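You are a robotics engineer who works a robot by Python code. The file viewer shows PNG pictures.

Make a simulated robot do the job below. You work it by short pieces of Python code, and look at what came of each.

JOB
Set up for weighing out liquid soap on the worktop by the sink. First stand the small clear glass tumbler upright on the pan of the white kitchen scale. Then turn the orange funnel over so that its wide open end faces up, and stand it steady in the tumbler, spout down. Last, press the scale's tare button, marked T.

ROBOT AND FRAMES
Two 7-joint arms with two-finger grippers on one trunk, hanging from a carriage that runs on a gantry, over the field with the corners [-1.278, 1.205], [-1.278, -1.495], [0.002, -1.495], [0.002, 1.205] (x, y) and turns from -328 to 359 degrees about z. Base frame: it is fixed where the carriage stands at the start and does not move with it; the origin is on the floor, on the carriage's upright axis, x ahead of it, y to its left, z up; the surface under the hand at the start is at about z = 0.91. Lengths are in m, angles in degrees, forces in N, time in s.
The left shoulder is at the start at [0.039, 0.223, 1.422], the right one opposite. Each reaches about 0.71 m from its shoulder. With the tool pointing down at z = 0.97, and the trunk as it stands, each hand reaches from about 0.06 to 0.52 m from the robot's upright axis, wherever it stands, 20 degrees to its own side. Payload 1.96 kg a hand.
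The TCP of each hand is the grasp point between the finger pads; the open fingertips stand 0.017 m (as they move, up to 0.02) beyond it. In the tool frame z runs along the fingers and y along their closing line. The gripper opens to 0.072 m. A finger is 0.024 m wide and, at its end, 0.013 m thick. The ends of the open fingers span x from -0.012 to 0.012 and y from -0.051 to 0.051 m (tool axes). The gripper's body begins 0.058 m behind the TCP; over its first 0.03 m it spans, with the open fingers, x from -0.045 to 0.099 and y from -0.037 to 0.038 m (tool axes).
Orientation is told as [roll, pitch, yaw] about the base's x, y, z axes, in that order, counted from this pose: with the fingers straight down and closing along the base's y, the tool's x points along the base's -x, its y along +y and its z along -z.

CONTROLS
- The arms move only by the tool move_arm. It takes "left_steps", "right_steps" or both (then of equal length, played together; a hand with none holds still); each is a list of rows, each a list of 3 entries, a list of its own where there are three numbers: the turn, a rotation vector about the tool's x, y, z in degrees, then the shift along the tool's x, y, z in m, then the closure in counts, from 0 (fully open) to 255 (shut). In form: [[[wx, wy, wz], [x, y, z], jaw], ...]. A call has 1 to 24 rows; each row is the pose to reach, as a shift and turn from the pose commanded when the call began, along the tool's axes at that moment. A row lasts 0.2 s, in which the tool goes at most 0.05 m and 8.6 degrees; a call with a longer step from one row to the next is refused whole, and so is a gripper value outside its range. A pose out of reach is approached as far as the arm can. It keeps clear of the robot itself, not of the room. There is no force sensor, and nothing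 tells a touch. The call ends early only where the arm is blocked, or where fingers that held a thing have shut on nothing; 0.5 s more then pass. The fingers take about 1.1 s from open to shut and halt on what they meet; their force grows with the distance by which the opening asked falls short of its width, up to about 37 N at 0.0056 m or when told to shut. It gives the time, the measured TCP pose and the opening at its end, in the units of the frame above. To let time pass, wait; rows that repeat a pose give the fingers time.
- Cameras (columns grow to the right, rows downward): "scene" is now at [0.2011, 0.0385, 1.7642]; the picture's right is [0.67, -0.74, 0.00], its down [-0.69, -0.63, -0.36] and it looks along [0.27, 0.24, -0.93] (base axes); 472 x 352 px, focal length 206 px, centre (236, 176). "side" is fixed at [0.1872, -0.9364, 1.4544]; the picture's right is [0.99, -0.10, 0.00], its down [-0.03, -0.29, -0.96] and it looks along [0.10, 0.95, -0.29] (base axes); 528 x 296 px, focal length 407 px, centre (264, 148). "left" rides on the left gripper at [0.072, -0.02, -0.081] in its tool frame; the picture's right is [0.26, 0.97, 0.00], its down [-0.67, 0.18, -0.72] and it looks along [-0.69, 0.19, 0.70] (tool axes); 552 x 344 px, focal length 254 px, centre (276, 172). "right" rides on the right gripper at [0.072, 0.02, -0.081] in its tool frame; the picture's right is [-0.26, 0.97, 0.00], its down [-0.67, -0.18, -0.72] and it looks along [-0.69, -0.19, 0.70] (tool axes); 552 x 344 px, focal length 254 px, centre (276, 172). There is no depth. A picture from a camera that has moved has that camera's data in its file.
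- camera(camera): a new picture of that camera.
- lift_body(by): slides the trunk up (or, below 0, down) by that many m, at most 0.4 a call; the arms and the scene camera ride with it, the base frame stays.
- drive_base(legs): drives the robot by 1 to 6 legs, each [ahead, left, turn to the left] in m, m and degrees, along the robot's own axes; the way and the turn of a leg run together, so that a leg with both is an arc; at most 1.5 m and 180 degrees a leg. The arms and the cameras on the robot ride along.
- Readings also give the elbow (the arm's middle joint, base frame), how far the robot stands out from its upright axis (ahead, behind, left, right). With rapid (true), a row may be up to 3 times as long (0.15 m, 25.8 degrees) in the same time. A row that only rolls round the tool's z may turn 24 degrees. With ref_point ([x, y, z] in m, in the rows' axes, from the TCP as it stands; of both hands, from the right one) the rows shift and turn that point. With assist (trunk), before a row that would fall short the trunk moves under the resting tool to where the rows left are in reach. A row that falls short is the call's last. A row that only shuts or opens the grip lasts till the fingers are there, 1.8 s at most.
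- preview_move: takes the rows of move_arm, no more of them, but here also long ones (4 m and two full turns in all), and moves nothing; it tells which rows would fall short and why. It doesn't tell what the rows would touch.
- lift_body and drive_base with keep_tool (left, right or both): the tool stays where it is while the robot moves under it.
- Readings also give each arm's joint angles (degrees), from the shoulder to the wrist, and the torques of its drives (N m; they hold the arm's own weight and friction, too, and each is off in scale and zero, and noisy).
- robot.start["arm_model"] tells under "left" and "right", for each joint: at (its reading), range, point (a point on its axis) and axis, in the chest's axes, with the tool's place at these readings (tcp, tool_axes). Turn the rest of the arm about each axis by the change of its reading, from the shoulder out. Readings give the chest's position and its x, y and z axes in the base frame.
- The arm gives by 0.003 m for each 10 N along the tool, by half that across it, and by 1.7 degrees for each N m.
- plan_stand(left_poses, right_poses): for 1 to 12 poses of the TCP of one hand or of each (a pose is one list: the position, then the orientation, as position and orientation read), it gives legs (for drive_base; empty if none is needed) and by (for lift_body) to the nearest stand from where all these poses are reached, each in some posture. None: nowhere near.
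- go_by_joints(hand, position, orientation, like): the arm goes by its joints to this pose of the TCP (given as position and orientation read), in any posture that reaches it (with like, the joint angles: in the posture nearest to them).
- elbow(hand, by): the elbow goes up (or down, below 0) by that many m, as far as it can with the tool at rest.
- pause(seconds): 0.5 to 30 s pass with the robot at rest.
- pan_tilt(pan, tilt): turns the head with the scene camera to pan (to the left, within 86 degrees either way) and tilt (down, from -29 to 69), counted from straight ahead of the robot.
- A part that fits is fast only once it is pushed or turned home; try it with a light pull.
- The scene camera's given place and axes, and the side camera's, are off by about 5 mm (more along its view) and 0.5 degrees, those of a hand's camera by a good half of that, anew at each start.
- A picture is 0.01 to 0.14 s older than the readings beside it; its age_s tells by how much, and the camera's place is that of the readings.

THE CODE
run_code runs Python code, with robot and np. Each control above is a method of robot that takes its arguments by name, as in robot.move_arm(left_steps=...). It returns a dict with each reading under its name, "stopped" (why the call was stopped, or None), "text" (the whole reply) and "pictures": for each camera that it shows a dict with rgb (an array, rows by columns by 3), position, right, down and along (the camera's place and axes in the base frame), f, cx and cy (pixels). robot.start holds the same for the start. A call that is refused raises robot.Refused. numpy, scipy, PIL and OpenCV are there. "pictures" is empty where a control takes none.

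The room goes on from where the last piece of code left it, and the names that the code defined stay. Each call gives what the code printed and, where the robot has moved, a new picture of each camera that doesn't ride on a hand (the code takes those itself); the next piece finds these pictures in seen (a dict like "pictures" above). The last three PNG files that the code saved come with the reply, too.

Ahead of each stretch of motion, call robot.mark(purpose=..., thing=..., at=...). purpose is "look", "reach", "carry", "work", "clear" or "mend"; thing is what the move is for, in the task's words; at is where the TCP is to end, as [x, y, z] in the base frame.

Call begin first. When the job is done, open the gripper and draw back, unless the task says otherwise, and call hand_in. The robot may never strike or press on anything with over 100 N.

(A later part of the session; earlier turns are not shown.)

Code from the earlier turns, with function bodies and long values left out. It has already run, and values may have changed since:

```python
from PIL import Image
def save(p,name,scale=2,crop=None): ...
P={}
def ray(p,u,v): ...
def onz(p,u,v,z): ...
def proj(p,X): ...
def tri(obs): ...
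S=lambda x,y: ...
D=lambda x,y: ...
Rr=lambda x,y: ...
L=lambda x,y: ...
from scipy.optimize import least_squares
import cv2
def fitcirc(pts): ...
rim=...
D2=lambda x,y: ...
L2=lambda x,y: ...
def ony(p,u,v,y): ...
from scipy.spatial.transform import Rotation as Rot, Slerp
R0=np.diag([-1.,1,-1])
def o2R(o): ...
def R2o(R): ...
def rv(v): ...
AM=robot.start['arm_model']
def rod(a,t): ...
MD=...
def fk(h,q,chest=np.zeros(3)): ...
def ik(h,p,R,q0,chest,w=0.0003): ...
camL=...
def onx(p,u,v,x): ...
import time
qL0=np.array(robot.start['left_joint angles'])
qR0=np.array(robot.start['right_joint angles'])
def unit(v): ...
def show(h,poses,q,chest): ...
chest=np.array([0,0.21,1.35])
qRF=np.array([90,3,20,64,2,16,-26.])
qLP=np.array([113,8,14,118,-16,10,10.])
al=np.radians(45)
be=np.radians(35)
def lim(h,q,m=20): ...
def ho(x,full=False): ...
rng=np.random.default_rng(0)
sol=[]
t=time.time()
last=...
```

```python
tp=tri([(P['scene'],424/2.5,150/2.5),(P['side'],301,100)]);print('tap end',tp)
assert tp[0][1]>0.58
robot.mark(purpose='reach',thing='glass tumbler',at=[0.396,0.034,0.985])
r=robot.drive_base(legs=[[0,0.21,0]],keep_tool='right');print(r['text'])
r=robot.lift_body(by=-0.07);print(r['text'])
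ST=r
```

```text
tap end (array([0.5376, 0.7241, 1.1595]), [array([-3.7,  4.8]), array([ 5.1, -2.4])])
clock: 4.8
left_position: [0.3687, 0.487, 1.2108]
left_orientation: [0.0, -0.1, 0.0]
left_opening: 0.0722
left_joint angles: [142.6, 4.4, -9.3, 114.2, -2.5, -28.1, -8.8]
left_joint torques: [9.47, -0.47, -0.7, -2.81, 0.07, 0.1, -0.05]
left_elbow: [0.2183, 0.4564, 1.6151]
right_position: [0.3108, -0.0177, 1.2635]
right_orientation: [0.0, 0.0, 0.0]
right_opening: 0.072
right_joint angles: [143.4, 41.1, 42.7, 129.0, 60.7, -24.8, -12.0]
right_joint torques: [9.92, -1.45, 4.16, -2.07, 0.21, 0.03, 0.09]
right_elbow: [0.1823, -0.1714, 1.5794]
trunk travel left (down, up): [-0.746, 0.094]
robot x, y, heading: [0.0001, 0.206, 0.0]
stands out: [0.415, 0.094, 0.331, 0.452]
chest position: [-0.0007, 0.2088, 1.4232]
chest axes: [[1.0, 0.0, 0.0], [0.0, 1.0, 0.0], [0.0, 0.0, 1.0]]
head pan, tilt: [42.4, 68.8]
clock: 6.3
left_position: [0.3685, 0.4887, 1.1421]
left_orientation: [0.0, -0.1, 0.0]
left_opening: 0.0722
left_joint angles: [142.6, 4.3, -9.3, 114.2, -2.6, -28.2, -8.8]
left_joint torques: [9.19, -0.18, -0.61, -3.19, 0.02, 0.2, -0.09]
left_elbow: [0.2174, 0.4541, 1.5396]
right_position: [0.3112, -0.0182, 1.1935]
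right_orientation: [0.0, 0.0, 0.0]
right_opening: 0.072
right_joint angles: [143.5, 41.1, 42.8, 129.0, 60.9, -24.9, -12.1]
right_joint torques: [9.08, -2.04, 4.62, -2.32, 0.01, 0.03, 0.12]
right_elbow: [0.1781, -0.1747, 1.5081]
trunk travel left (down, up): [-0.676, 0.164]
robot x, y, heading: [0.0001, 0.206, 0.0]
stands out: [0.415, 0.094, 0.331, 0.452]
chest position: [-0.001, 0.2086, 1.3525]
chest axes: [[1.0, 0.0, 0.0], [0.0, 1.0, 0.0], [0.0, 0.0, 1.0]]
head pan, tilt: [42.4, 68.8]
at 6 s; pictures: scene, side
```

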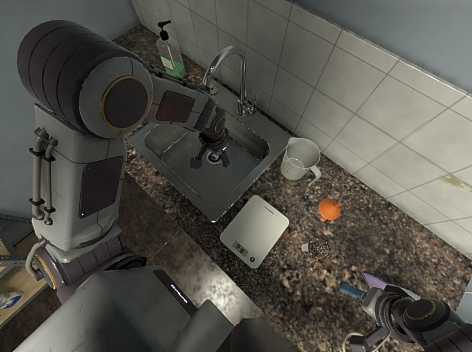

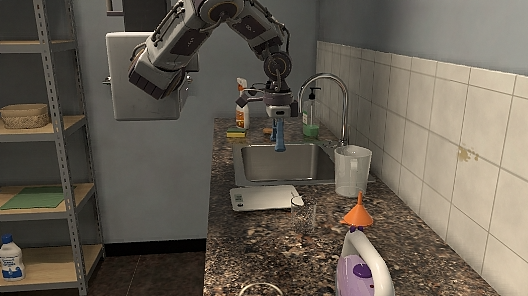

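```python
def pic(c): return robot.camera(camera=c)['pictures'][c]
P1={c:pic(c) for c in ['scene','side','right','left']}
CMD={'left':[np.array([0.3686,0.488,1.141]),o2R([0,0,0]),0],'right':[np.array([0.3112,-0.0175,1.1938]),o2R([0,0,0]),0]}
def path(h,wps,n,jaw=None,jspan=(0,1),ease=True):
    """smooth path through waypoints (p,R), n rows"""
    from scipy.interpolate import PchipInterpolator
    p0,Rc,j0=CMD[h]
    ps=[p0]+[np.array(w[0],float) for w in wps];Rs=[Rc]+[w[1] for w in wps]
    s=[0]
    for i in range(1,len(ps)):
        s.append(s[-1]+max(1e-4,np.linalg.norm(ps[i]-ps[i-1])/0.05,np.degrees(Rot.from_matrix(Rs[i-1].T@Rs[i]).magnitude())/8.6))
    s=np.array(s);t=np.arange(1,n+1)/n
    if ease:
        a=0.25;v=1/(1-a)
        u=np.where(t<a,v*t*t/(2*a),np.where(t>1-a,1-v*(1-t)**2/(2*a),v*(t-a/2)))
    else:u=t
    u=np.clip(u*s[-1],0,s[-1])
    pp=PchipInterpolator(s,np.array(ps))(u);RR=Slerp(s,Rot.from_matrix(np.array(Rs)))(u).as_matrix()
    j1=j0 if jaw is None else jaw
    jj=j0+(j1-j0)*np.clip((t-jspan[0])/(jspan[1]-jspan[0]),0,1)
    return [(pp[i],RR[i],int(round(jj[i]))) for i in range(n)]
def rows(h,ab):
    p0,Rc,_=CMD[h]
    return [[np.degrees(Rot.from_matrix(Rc.T@R).as_rotvec()).tolist(),(Rc.T@(p-p0)).tolist(),j] for p,R,j in ab]
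def brief(r,hs=('left','right')):
    print('clock',r['clock'],'stopped',r['stopped'],'chest',r['chest position'])
    for h in hs: print(h,r[h+'_position'],r[h+'_orientation'],r[h+'_opening'],r[h+'_joint angles'],'tq',r[h+'_joint torques'],'| cmd',CMD[h][0],R2o(CMD[h][1]).round(1))
def run(preview=False,**ab):
    global ST
    kw={h+'_steps':rows(h,a) for h,a in ab.items()}
    if preview:
        r=robot.preview_move(**kw);print(r['text']);return r
    r=robot.move_arm(**kw);ST=r
    for h,a in ab.items(): CMD[h]=[a[-1][0].copy(),a[-1][1].copy(),a[-1][2]]
    if r['stopped']: print(r['text'])
    brief(r,list(ab));return r
def grip(h,j,n=1): return run(**{h:[(CMD[h][0],CMD[h][1],j)]*n})
robot.mark(purpose='reach',thing='glass tumbler',at=[0.396,0.034,0.985])
r=run(right=path('right',[((0.396,0.034,1.045),o2R([0,0,0]))],8,jaw=160))
print(r['text']);print(r['pictures'].keys())
P2={c:pic(c) for c in ['scene','side','right']}
save(P1['right'],'a.png',2);save(P2['right'],'b.png',2);save(P1['scene'],'c.png',7,(210,130,360,280))
```

```text
clock 8.4 stopped None chest [-0.001, 0.2086, 1.3525]
right [0.3961, 0.0336, 1.0443] [-0.1, -0.2, -0.1] 0.0264 [110.1, 19.5, 39.6, 97.5, 45.0, -13.5, -15.0] tq [13.4, 0.26, 3.89, -1.84, 0.02, 0.05, 0.07] | cmd [0.396 0.034 1.045] [0. 0. 0.]
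clock: 8.4
left_position: [0.3686, 0.4887, 1.1417]
left_orientation: [0.0, -0.1, 0.0]
left_opening: 0.0722
left_joint angles: [142.5, 4.3, -9.3, 114.2, -2.6, -28.1, -8.8]
left_joint torques: [9.46, 0.27, -0.97, -3.01, 0.01, 0.09, -0.08]
left_elbow: [0.2174, 0.4541, 1.5396]
right_position: [0.3961, 0.0336, 1.0443]
right_orientation: [-0.1, -0.2, -0.1]
right_opening: 0.0264
right_joint angles: [110.1, 19.5, 39.6, 97.5, 45.0, -13.5, -15.0]
right_joint torques: [13.4, 0.26, 3.89, -1.84, 0.02, 0.05, 0.07]
right_elbow: [0.2788, -0.0849, 1.4212]
right joints allow a turn about the tool's z of: [200.0, -190.0]
trunk travel left (down, up): [-0.676, 0.164]
robot x, y, heading: [0.0001, 0.206, 0.0]
stands out: [0.441, 0.094, 0.331, 0.363]
chest position: [-0.001, 0.2086, 1.3525]
chest axes: [[1.0, 0.0, 0.0], [0.0, 1.0, 0.0], [0.0, 0.0, 1.0]]
head pan, tilt: [42.4, 68.8]
dict_keys([])
at 8 s; pictures: scene, side, a.png, b.png, c.png
```

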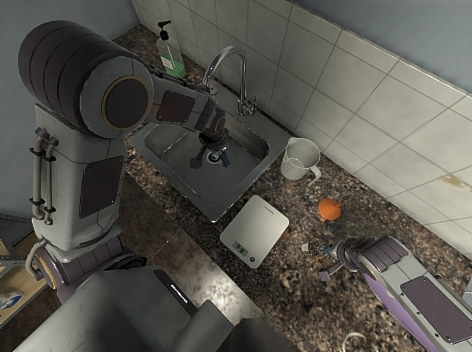

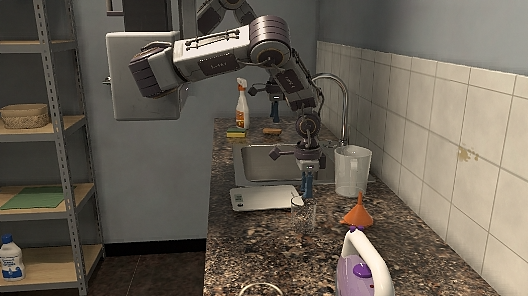

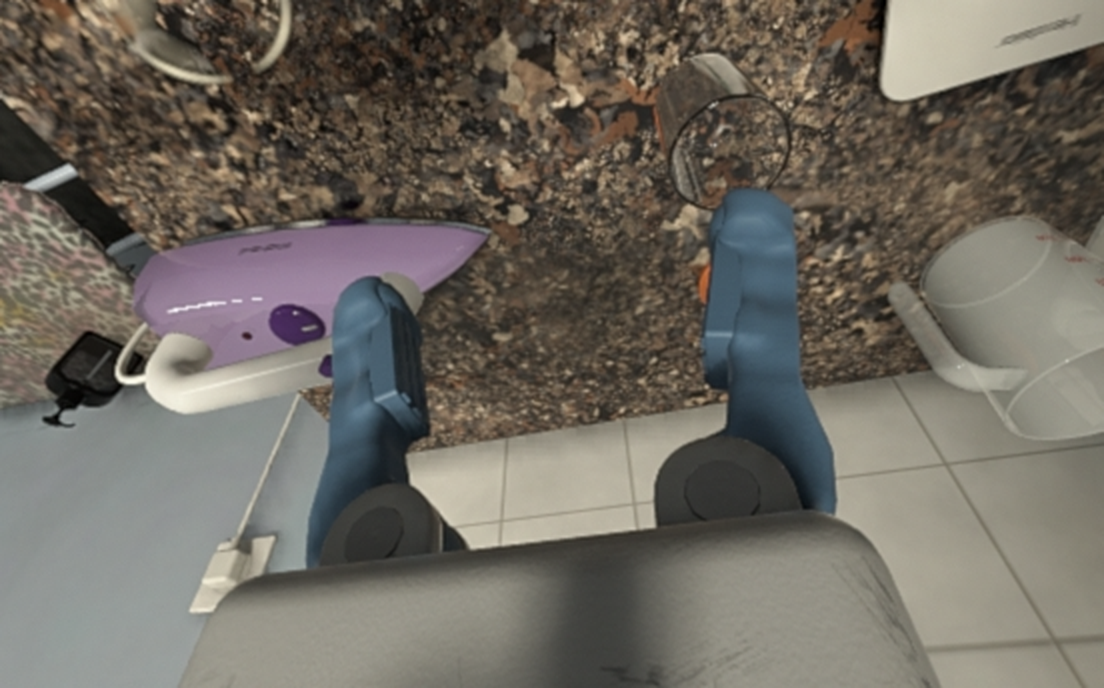

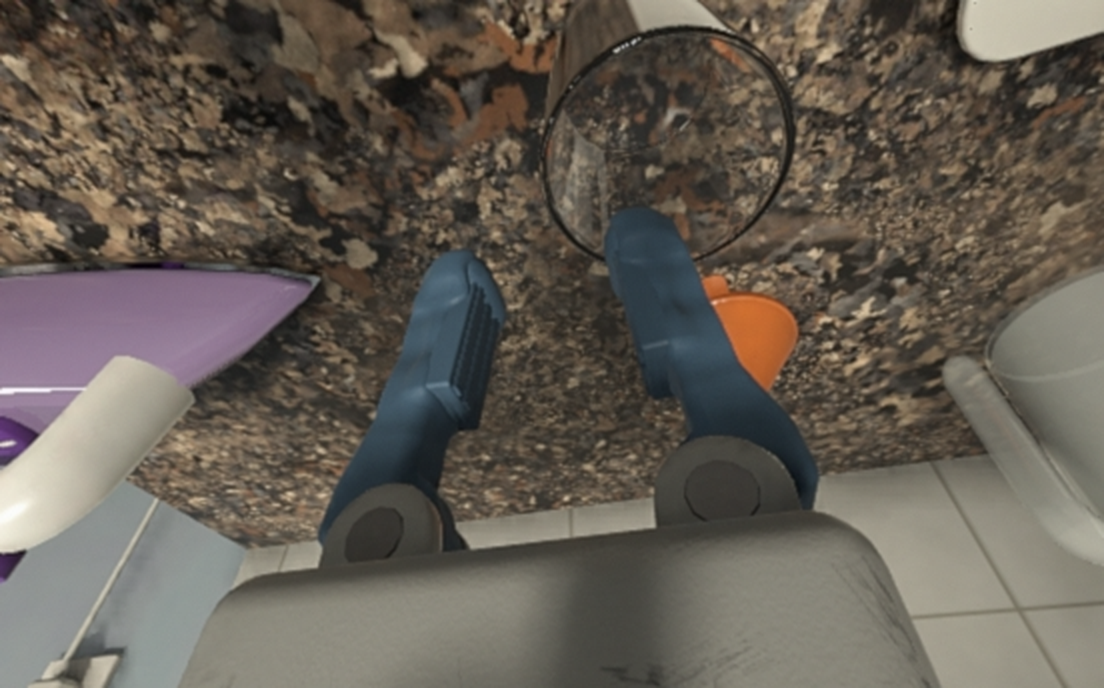

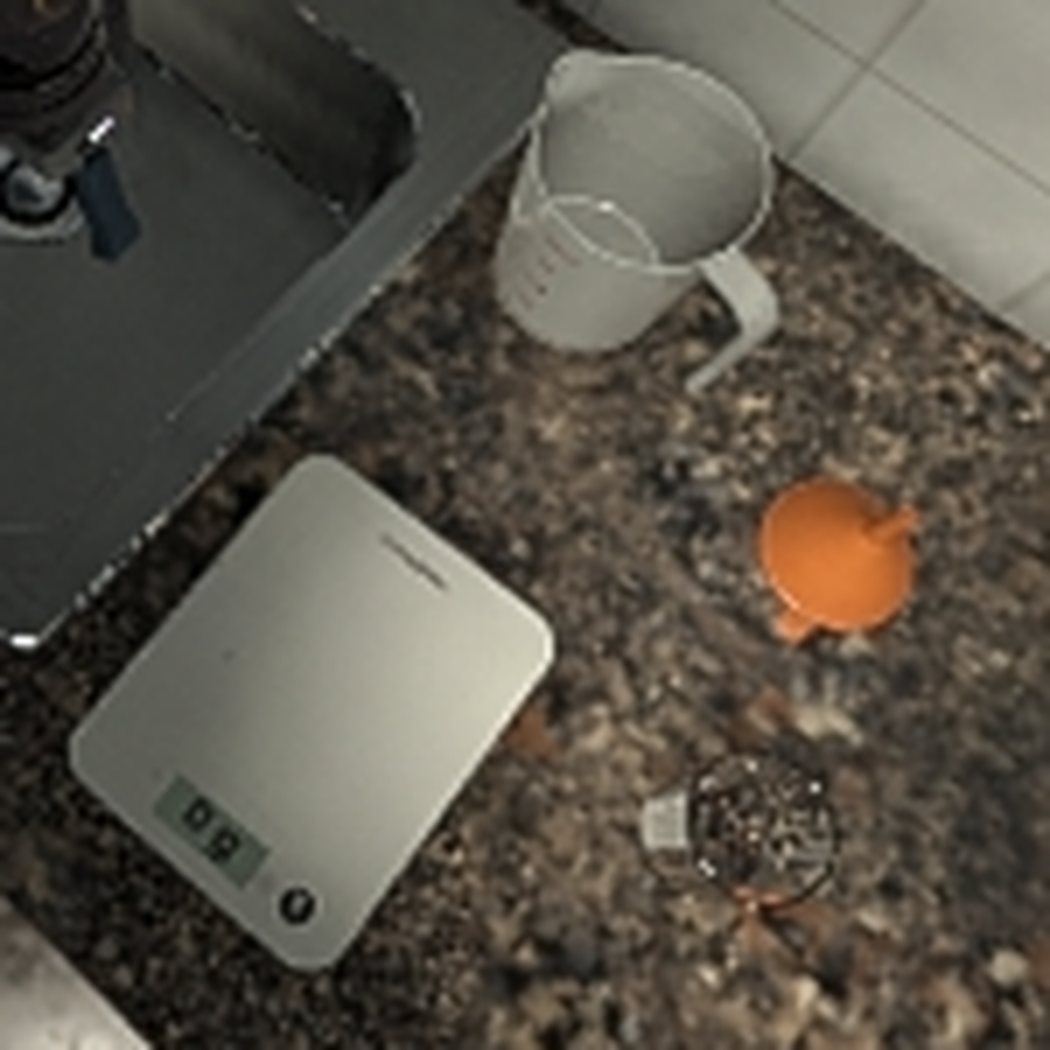

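```python
camR=dict(position=np.array([0.072,0.02,-0.081]),right=np.array([-0.2622,0.965,0]),down=np.array([-0.6746,-0.1839,-0.7149]),along=np.array([-0.69,-0.1869,0.6993]),f=253.6,cx=276,cy=172)
from scipy.ndimage import map_coordinates,gaussian_filter
def circ(c,r,n=90,w=(0,0,1)):
    w=unit(w);a=unit(np.cross([0,1,0],w)) if abs(w[1])<0.99 else np.array([1.,0,0]);b=np.cross(w,a)
    t=np.linspace(0,2*np.pi,n,endpoint=False)
    return np.array(c)+r*(np.outer(np.cos(t),a)+np.outer(np.sin(t),b))
rims=[(P['right'],[(290+x/6,y/6) for x,y in rim]),
(P1['right'],np.array([(740,96),(775,106),(791,138),(782,175),(715,210),(682,194),(670,162),(682,125),(710,102)])/2),
(P2['right'],np.array([(690,31),(750,48),(785,95),(792,140),(775,192),(735,237),(600,258),(560,222),(544,165),(555,110),(590,68),(635,41)])/2)]
def f(x): return np.concatenate([[np.linalg.norm(onz(p,u,v,x[2])[:2]-x[:2])-x[3] for u,v in q] for p,q in rims])
s=least_squares(f,[0.396,0.067,0.99,0.034]);print(s.x,np.abs(s.fun).max())
save(P1['right'],'a.png',4,(140,80,430,300));save(P2['right'],'b.png',4,(140,80,430,300))
print({k:v for k,v in P2['right'].items() if k!='rgb'})
```

```text
[0.3952 0.0666 0.9938 0.0339] 0.002507606549313396
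{'position': array([0.3229, 0.0538, 1.126 ]), 'right': array([ 0.2629,  0.9649, -0.0004]), 'down': array([ 0.6725, -0.1829,  0.7171]), 'along': array([ 0.6918, -0.1889, -0.6969]), 'f': 253.6, 'cx': 276.0, 'cy': 172.0, 'age_s': 0.097}
at 8 s; pictures: a.png, b.png
```

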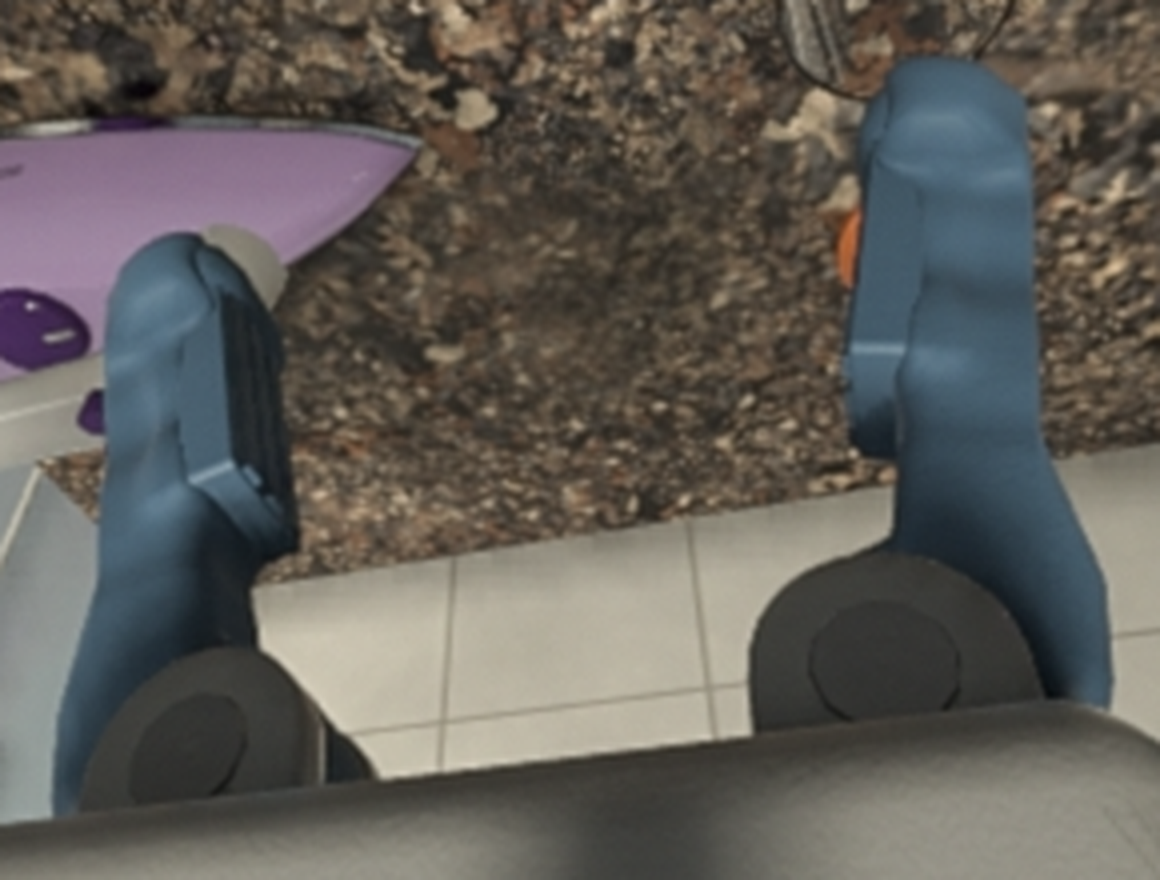

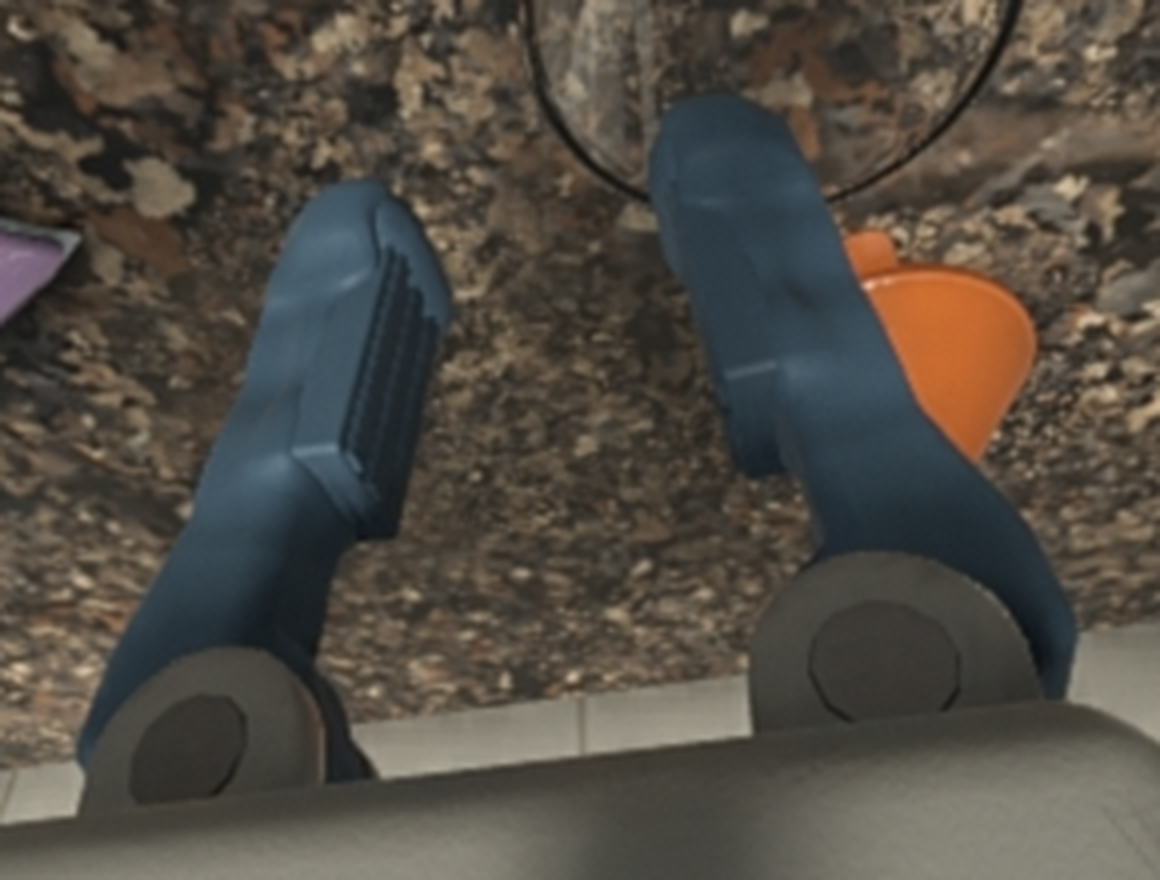

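```python
for nm,qs in [('open',[(233,463),(220,290),(850,348),(872,165),(298,548),(857,452),(190,750),(885,663)]),('160',[(340,447),(383,252),(727,378),(672,200),(398,535),(745,475)])]:
    for q in qs: print(nm,q,onx(camR,140+q[0]/4,80+q[1]/4,0.008),onx(camR,140+q[0]/4,80+q[1]/4,-0.008))
def ortho(p,z=0.91,x0=0.15,x1=0.75,y0=-0.15,y1=0.40,res=0.001):
    xs=np.arange(x0,x1,res);ys=np.arange(y0,y1,res)
    X,Y=np.meshgrid(xs,ys,indexing='ij')
    uv=proj(p,np.c_[X.ravel(),Y.ravel(),np.full(X.size,z)])-0.5
    return cv2.remap(p['rgb'],uv[:,0].reshape(X.shape).astype('f'),uv[:,1].reshape(X.shape).astype('f'),cv2.INTER_CUBIC)
views=[('right',P1['right']),('right',P['right']),('right',P2['right']),('left',P['left']),('left',P1['left']),('scene',P['scene']),('scene',P1['scene']),('side',P1['side'])]
O=[ortho(p) for _,p in views]
Image.fromarray(np.vstack([np.hstack(O[:4]),np.hstack(O[4:])])).save('a.png')
```

```text
open (233, 463) [ 0.008  -0.0276 -0.0208] [-0.008  -0.0395 -0.0058]
open (220, 290) [ 0.008  -0.0355  0.0061] [-0.008  -0.0494  0.0278]
open (850, 348) [ 0.008   0.0291 -0.0206] [-0.008   0.0314 -0.0055]
open (872, 165) [0.008  0.0362 0.0033] [-0.008   0.0402  0.0243]
open (298, 548) [ 0.008  -0.0189 -0.0319] [-0.008  -0.0286 -0.0196]
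open (857, 452) [ 0.008   0.0274 -0.0314] [-0.008   0.0293 -0.0191]
open (190, 750) [ 0.008  -0.0245 -0.0487] [-0.008  -0.0356 -0.0406]
open (885, 663) [ 0.008   0.0255 -0.0487] [-0.008   0.0269 -0.0407]
160 (340, 447) [ 0.008  -0.0167 -0.0213] [-0.008  -0.0258 -0.0064]
160 (383, 252) [ 0.008  -0.0157  0.0065] [-0.008  -0.0247  0.0284]
160 (727, 378) [ 0.008   0.0187 -0.0214] [-0.008   0.0184 -0.0066]
160 (672, 200) [0.008  0.0164 0.0046] [-0.008   0.0155  0.026 ]
160 (398, 535) [ 0.008  -0.0099 -0.0322] [-0.008  -0.0173 -0.02  ]
160 (745, 475) [ 0.008   0.0188 -0.0319] [-0.008   0.0185 -0.0196]
at 8 s; pictures: none, as the robot has not moved
```

```python
r=run(right=path('right',[((0.3957,0.033,0.983),o2R([2,0,0]))],5))
Pb=pic('right')
r=grip('right',255)
P3={c:pic(c) for c in ['scene','side','right']}
save(Pb,'a.png',2);save(P3['right'],'b.png',2);save(P3['side'],'c.png',10,(260,160,350,250))
```

```text
clock 9.9 stopped None chest [-0.001, 0.2086, 1.3528]
right [0.395, 0.0328, 0.9823] [2.0, -0.1, -0.1] 0.0264 [99.0, 18.9, 38.6, 89.7, 39.6, -9.3, -19.0] tq [13.8, 1.08, 4.18, -1.27, 0.01, 0.05, 0.02] | cmd [0.3957 0.033  0.983 ] [2. 0. 0.]
clock 11.1 stopped None chest [-0.001, 0.2087, 1.3528]
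right [0.3952, 0.0329, 0.9821] [2.0, -0.2, -0.1] 0.0033 [99.0, 18.9, 38.6, 89.6, 39.6, -9.3, -19.0] tq [14.15, 0.7, 3.67, -0.82, 0.12, -0.11, 0.07] | cmd [0.3957 0.033  0.983 ] [2. 0. 0.]
at 11 s; pictures: scene, side, a.png, b.png, c.png
```

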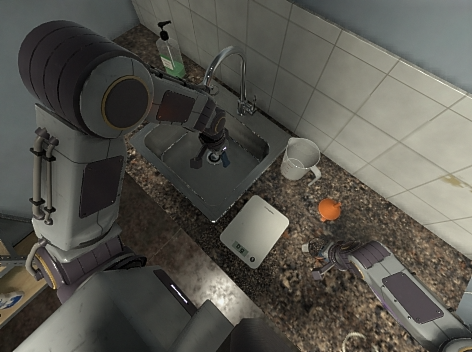

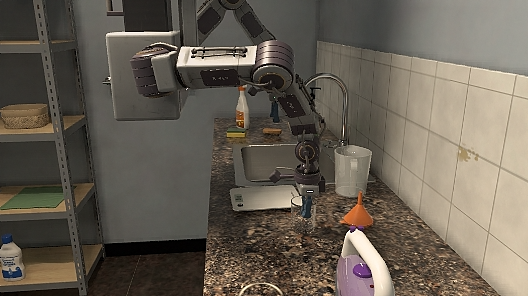

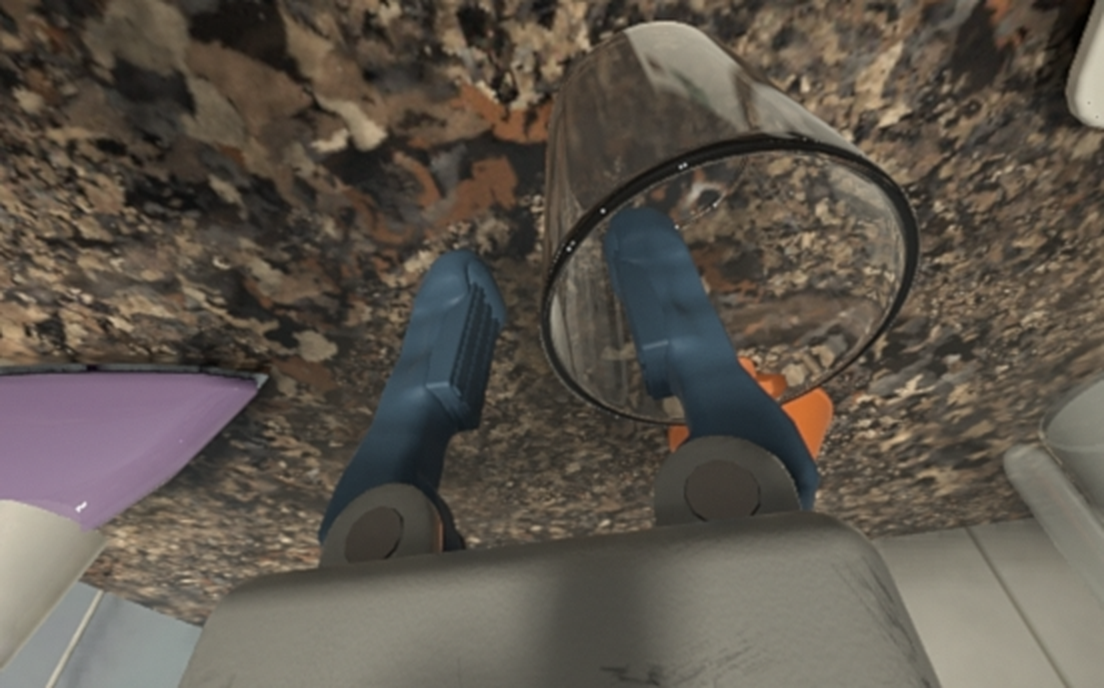

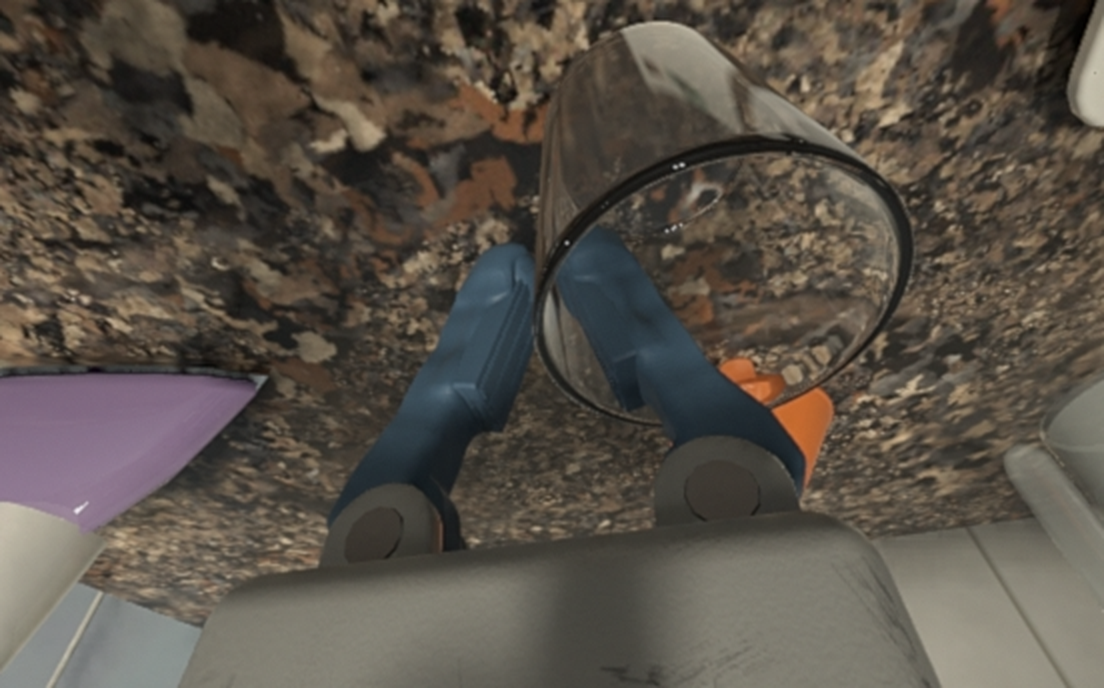

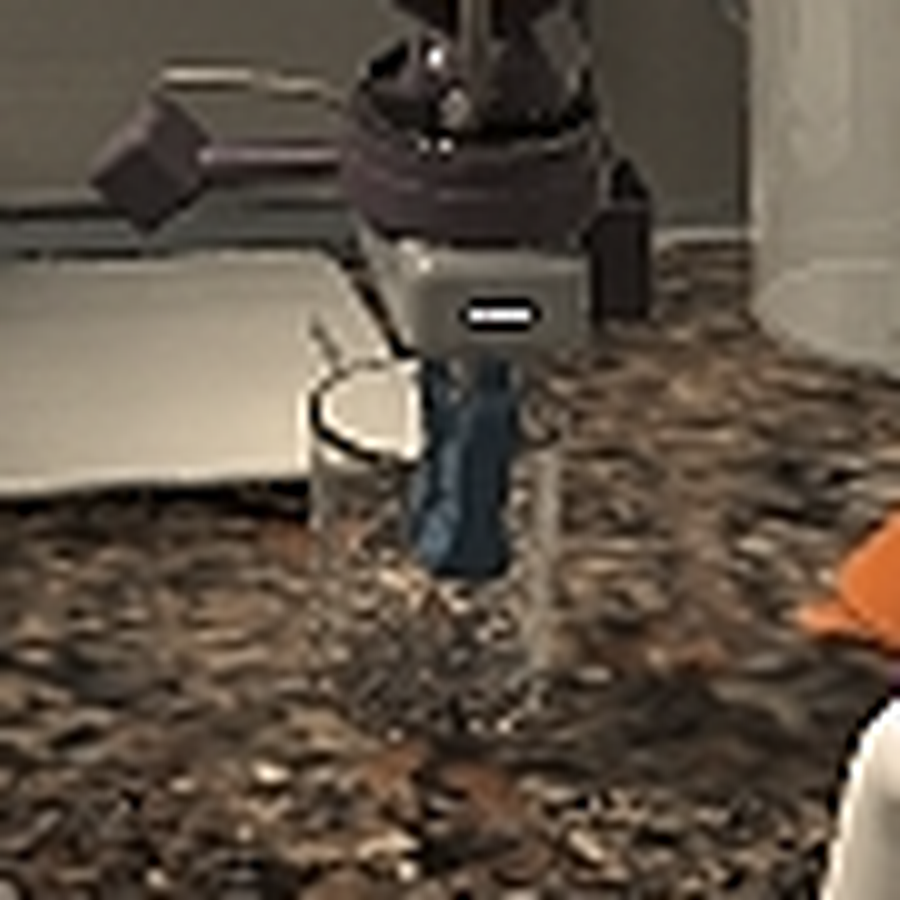

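```python
views=[('right',P1['right']),('right',P['right']),('right',P2['right']),('right',Pb),('left',P['left']),('left',P1['left']),('scene',P['scene']),('scene',P1['scene'])]
O=[ortho(p,x0=0.3,x1=0.75,y0=-0.1,y1=0.36) for _,p in views]
Image.fromarray(np.vstack([np.hstack(O[:4]),np.hstack(O[4:])])).save('a.png')
print(1)
```

```text
1
at 11 s; pictures: a.png
```

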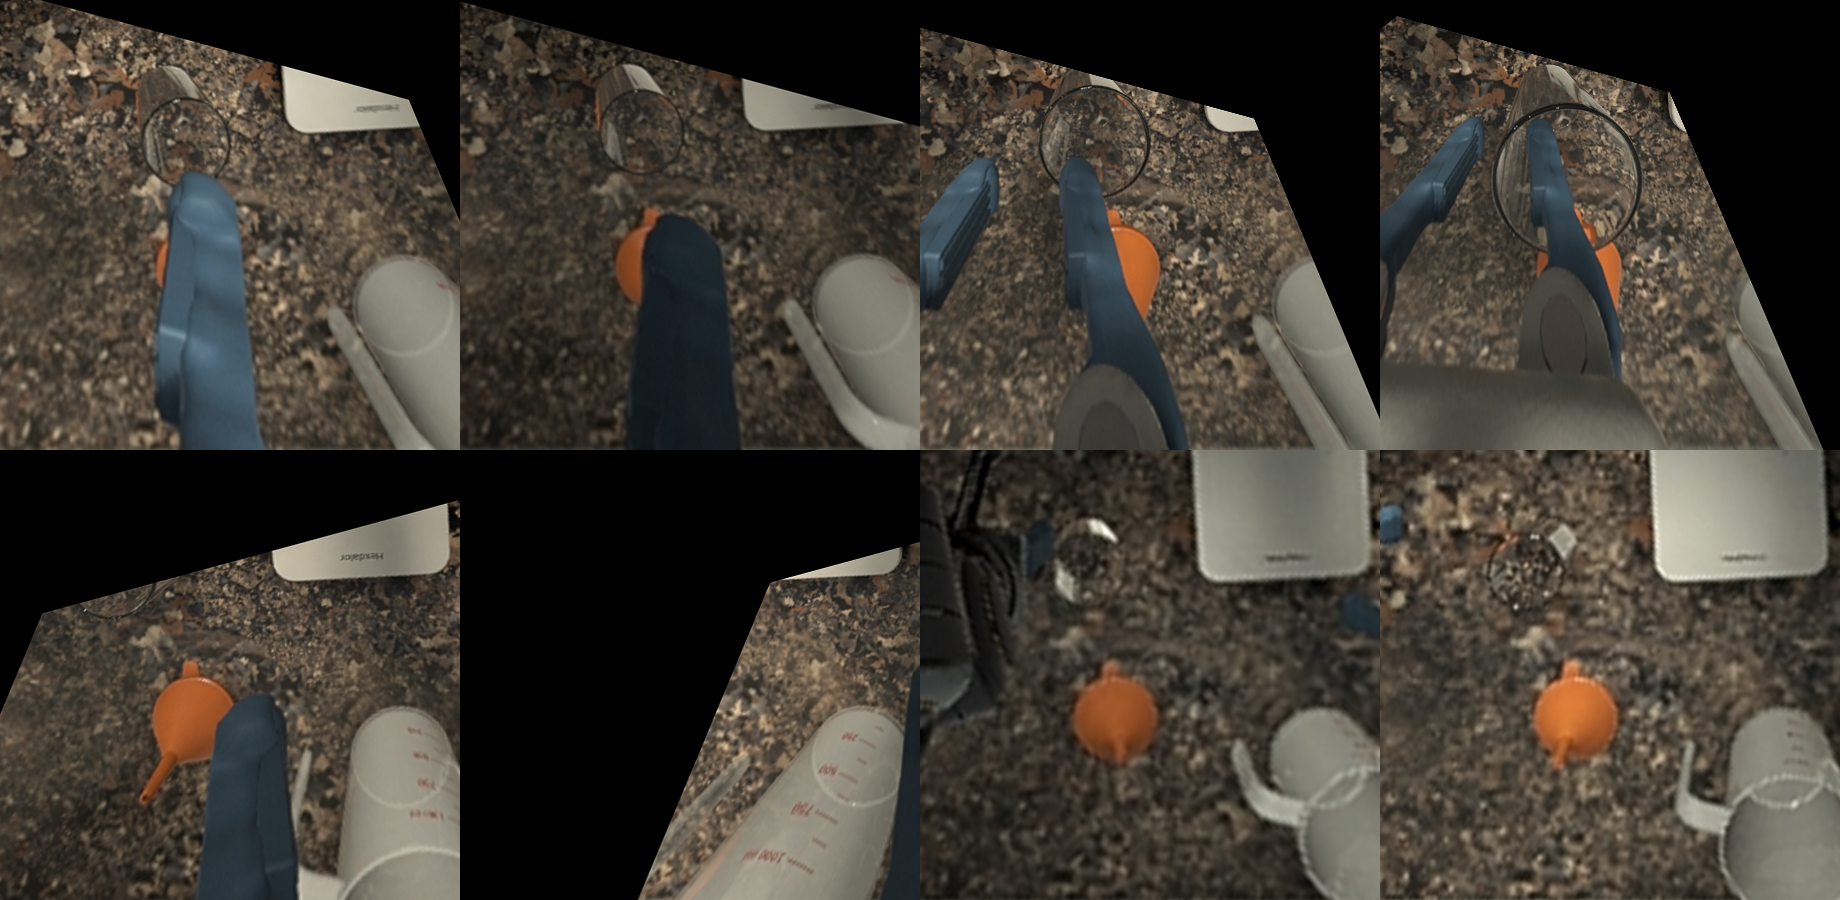

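View /workdir/runs/start0/a.png

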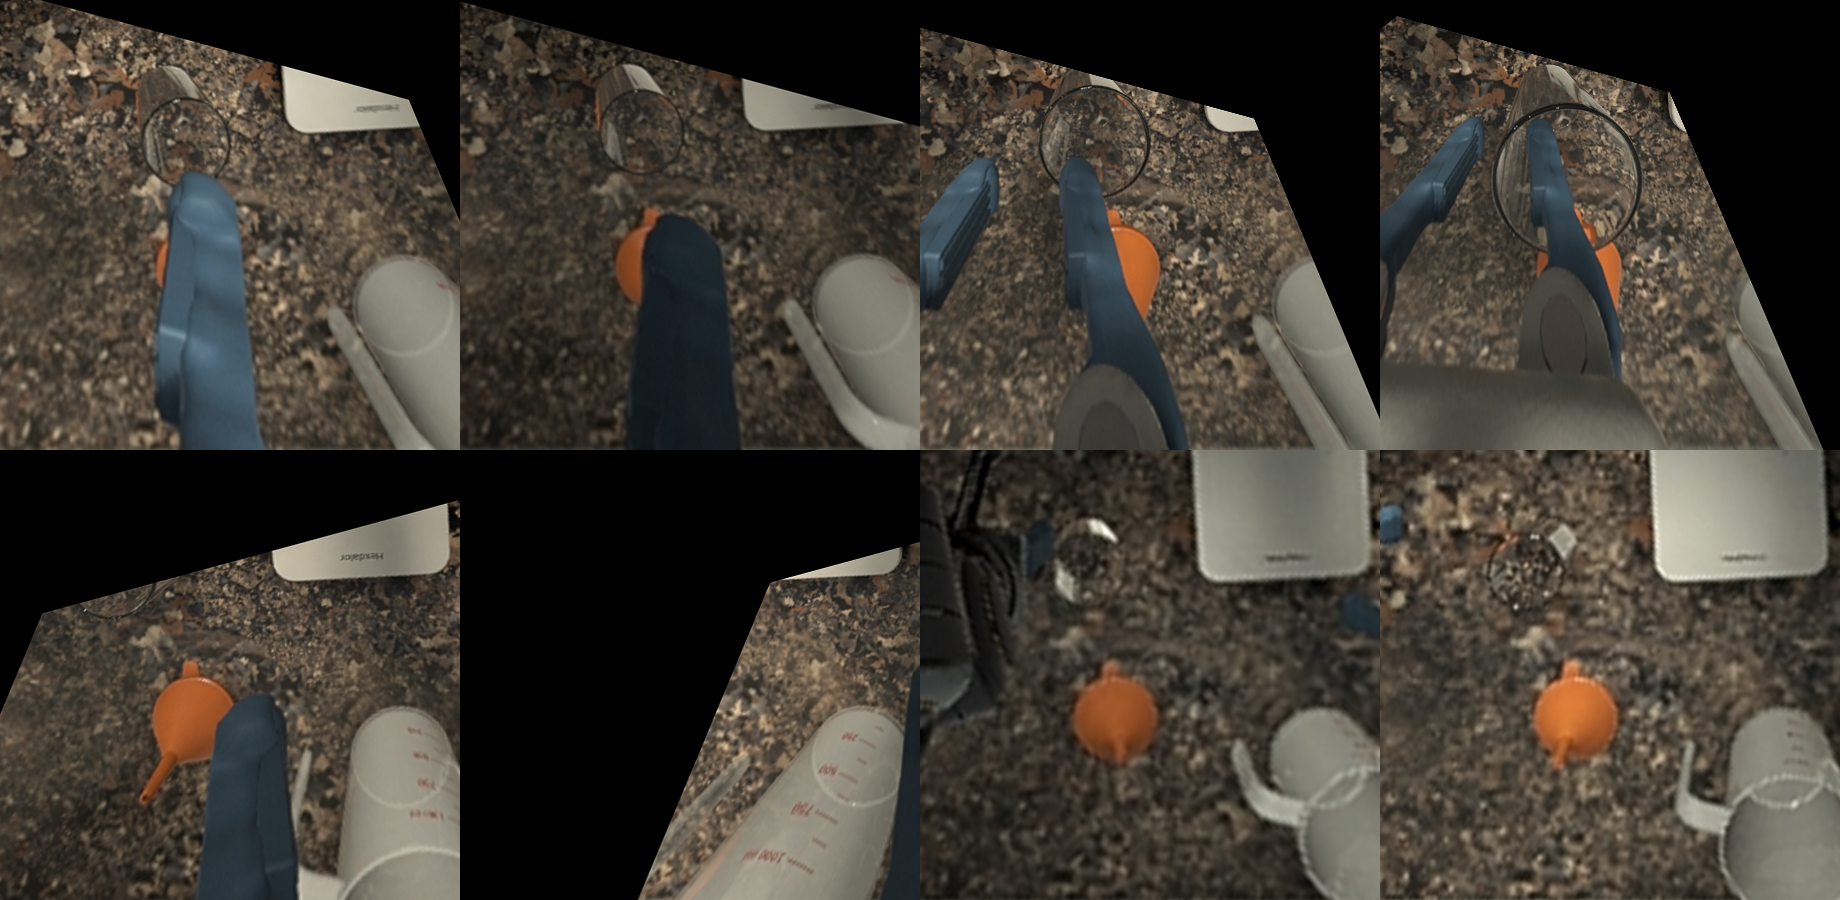

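```python
X0,X1,Y0,Y1=0.14,0.74,-0.12,0.38
def gray(p,z=0.91):
    o=ortho(p,z,X0,X1,Y0,Y1).astype('f')
    return o
def matches(pa,pb,sig,half,thr=0.8,step=22):
    A=gray(pa);B=gray(pb)
    def ok(o):
        m=o.reshape(-1,3).mean(0);g=o.mean(2)
        return (g==0).mean()<0.005 and 1.15<m[0]/(m[2]+1e-3)<1.75 and (o[...,2]>o[...,0]+12).mean()<0.01 and (o[...,0]>2.6*o[...,2]+25).mean()<0.01
    hp=lambda o:gaussian_filter(o.mean(2),sig)-gaussian_filter(o.mean(2),sig*5)
    a,b=hp(A),hp(B);out=[];m=9
    for i in range(half+m,a.shape[0]-half-m-1,step):
        for j in range(half+m,a.shape[1]-half-m-1,step):
            sl=np.s_[i-half:i+half+1,j-half:j+half+1]
            if not(ok(A[sl]) and ok(B[sl])):continue
            c=cv2.matchTemplate(b[i-half-m:i+half+m+1,j-half-m:j+half+m+1],a[sl],cv2.TM_CCOEFF_NORMED)
            k,l=np.unravel_index(c.argmax(),c.shape)
            if c.max()<thr or k in(0,2*m) or l in (0,2*m):continue
            dk=k-m+0.5*(c[k-1,l]-c[k+1,l])/(c[k-1,l]-2*c[k,l]+c[k+1,l]);dl=l-m+0.5*(c[k,l-1]-c[k,l+1])/(c[k,l-1]-2*c[k,l]+c[k,l+1])
            Xa=[X0+i*.001,Y0+j*.001,0.91];Xb=[X0+(i+dk)*.001,Y0+(j+dl)*.001,0.91]
            out.append(np.r_[proj(pa,Xa)[0],proj(pb,Xb)[0]])
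    return np.array(out)
MT={}
def allmatches():
    for i in range(len(views)):
        for j in range(i+1,len(views)):
            if (i,j) in MT: continue
            far=views[i][0] in('scene','side') or views[j][0] in('scene','side')
            MT[i,j]=(matches(views[i][1],views[j][1],2.5 if far else 1.2,24 if far else 14),0.0012 if far else 0.0006)
allmatches()
print({k:len(v[0]) for k,v in MT.items()})
def corr(p,e,dp=np.zeros(6)):
    C=np.c_[p['right'],p['down'],p['along']]
    C2=rv(dp[3:])@C@rv(e[3:6]);q=dict(p)
    q['position']=np.array(p['position'])+C@e[:3]+dp[:3];q['right'],q['down'],q['along']=C2.T
    return q
def onzv(p,uv,z):
    d=np.array(p['along'])+np.outer((uv[:,0]-p['cx'])/p['f'],p['right'])+np.outer((uv[:,1]-p['cy'])/p['f'],p['down'])
    return p['position']+d*((z-p['position'][2])/d[:,2])[:,None]
cams=['right','left','scene']
def bundle():
    global E,CV,ZT
    n=len(views)
    def un(x):
        E={c:x[1+6*k:7+6*k] for k,c in enumerate(cams)}
        return E,[corr(p,E[c],x[19+6*k:25+6*k]) for k,(c,p) in enumerate(views)]
    sc=np.r_[0.004,[0.003]*3,[0.3]*3,[0.003]*3,[0.3]*3,[0.005]*3,[0.5]*3,([0.0007]*3+[0.06]*3)*n]
    def f(xn):
        x=xn*sc;E,cv=un(x);res=[xn]
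        for (i,j),(m,s) in MT.items():
            if len(m)>2:
                d=((onzv(cv[i],m[:,:2],0.91+x[0])-onzv(cv[j],m[:,2:],0.91+x[0]))[:,:2]/s).ravel()
                res.append(d/np.sqrt(1+np.abs(d)/1.5))
        return np.concatenate(res)
    s=least_squares(f,np.zeros(len(sc)));x=s.x*sc;E,CV=un(x);ZT=0.91+x[0]
    sd=np.sqrt(np.diag(np.linalg.inv(s.jac.T@s.jac)))*sc
    print('z',ZT,E,'rms',np.sqrt((s.fun[len(sc):]**2).mean()),'sd',sd[:19]);print(x[19:].reshape(-1,6))
bundle()
# scale top: correlate logo / corner
def hscan(pa,pb,c,h,zs):
    out=[]
    for z in zs:
        a,b=[ortho(p,z,c[0]-h[0],c[0]+h[0],c[1]-h[1],c[1]+h[1],0.0005).mean(2) for p in (pa,pb)]
        a,b=[gaussian_filter(t,1.5)-gaussian_filter(t,8) for t in (a,b)]
        out.append(np.corrcoef(a.ravel(),b.ravel())[0,1])
    return round(zs[np.argmax(out)],4),round(max(out),3)
zs=np.arange(0.915,0.945,0.0005)
for i,j in [(0,4),(1,4),(0,7),(0,6)]: print('logo',i,j,hscan(CV[i],CV[j],(0.403,0.255),(0.008,0.022),zs))
for i,j in [(0,4),(1,4),(2,4),(0,7)]: print('corner',i,j,hscan(CV[i],CV[j],(0.42,0.185),(0.012,0.016),zs))
```

```text
{(0, 1): 216, (0, 2): 148, (0, 3): 104, (0, 4): 123, (0, 5): 44, (0, 6): 109, (0, 7): 150, (1, 2): 139, (1, 3): 95, (1, 4): 142, (1, 5): 45, (1, 6): 115, (1, 7): 158, (2, 3): 94, (2, 4): 84, (2, 5): 25, (2, 6): 71, (2, 7): 79, (3, 4): 51, (3, 5): 18, (3, 6): 37, (3, 7): 42, (4, 5): 43, (4, 6): 98, (4, 7): 127, (5, 6): 26, (5, 7): 38, (6, 7): 249}
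z 0.9088385106629073 {'right': array([-0.0001,  0.0004,  0.0008,  0.0642, -0.1081,  0.1456]), 'left': array([ 0.0007,  0.0007, -0.0001,  0.1579, -0.0449,  0.0357]), 'scene': array([-0.0022,  0.0006, -0.003 , -0.0269, -0.0388, -0.0566])} rms 0.35912413157202744 sd [0.0019 0.002  0.0019 0.0019 0.0434 0.1037 0.1036 0.002  0.0019 0.0019
 0.0666 0.1102 0.1128 0.0022 0.0022 0.0022 0.0945 0.0951 0.141 ]
[[-0.0004 -0.0004 -0.0005  0.073   0.0393 -0.0211]
 [ 0.0006  0.0003 -0.0007 -0.0564 -0.0599  0.0613]
 [-0.0006  0.0007  0.0002  0.0047 -0.0292 -0.0424]
 [ 0.0005 -0.0007  0.001  -0.0194  0.0521 -0.003 ]
 [ 0.0001  0.0002 -0.0002  0.0418  0.026  -0.0174]
 [-0.0001 -0.0001  0.0003 -0.0436 -0.0201  0.0151]
 [ 0.     -0.0002  0.0001  0.0149  0.0079  0.0104]
 [-0.0001  0.0002 -0.0001 -0.015  -0.0074 -0.0094]]
logo 0 4 (np.float64(0.927), np.float64(0.936))
logo 1 4 (np.float64(0.944), np.float64(0.561))
logo 0 7 (np.float64(0.9265), np.float64(0.935))
logo 0 6 (np.float64(0.9265), np.float64(0.91))
corner 0 4 (np.float64(0.925), np.float64(0.859))
corner 1 4 (np.float64(0.925), np.float64(0.888))
corner 2 4 (np.float64(0.925), np.float64(0.791))
corner 0 7 (np.float64(0.926), np.float64(0.852))
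at 11 s; pictures: none, as the robot has not moved
```

```python
def pic(c):
    p=robot.camera(camera=c)['pictures'][c]
    q=corr(p,E[c]) if c in E else dict(p)
    q['raw']=p;return q
Rg=o2R([2,0,0])
ab=path('right',[((0.394,0.038,1.025),Rg),((0.362,0.13,1.047),Rg),((0.333,0.212,1.035),Rg),((0.33,0.222,1.011),Rg)],14)
run(True,right=ab)
robot.mark(purpose='carry',thing='glass tumbler',at=[0.33,0.222,1.001])
r=run(right=ab)
P4={c:pic(c) for c in ['scene','side','right']}
save(P4['right'],'b.png',2);save(P4['side'],'c.png',10,(225,135,315,225))
```

```text
every row is in reach
clock 14.4 stopped None chest [-0.0011, 0.2086, 1.352]
right [0.3299, 0.2219, 1.0114] [2.0, -0.1, -0.1] 0.0033 [98.5, -9.2, 52.6, 88.3, 49.5, -9.0, 8.3] tq [13.07, 2.37, 5.13, -0.8, -0.14, 0.03, 0.08] | cmd [0.33  0.222 1.011] [2. 0. 0.]
at 14 s; pictures: scene, side, b.png, c.png
```

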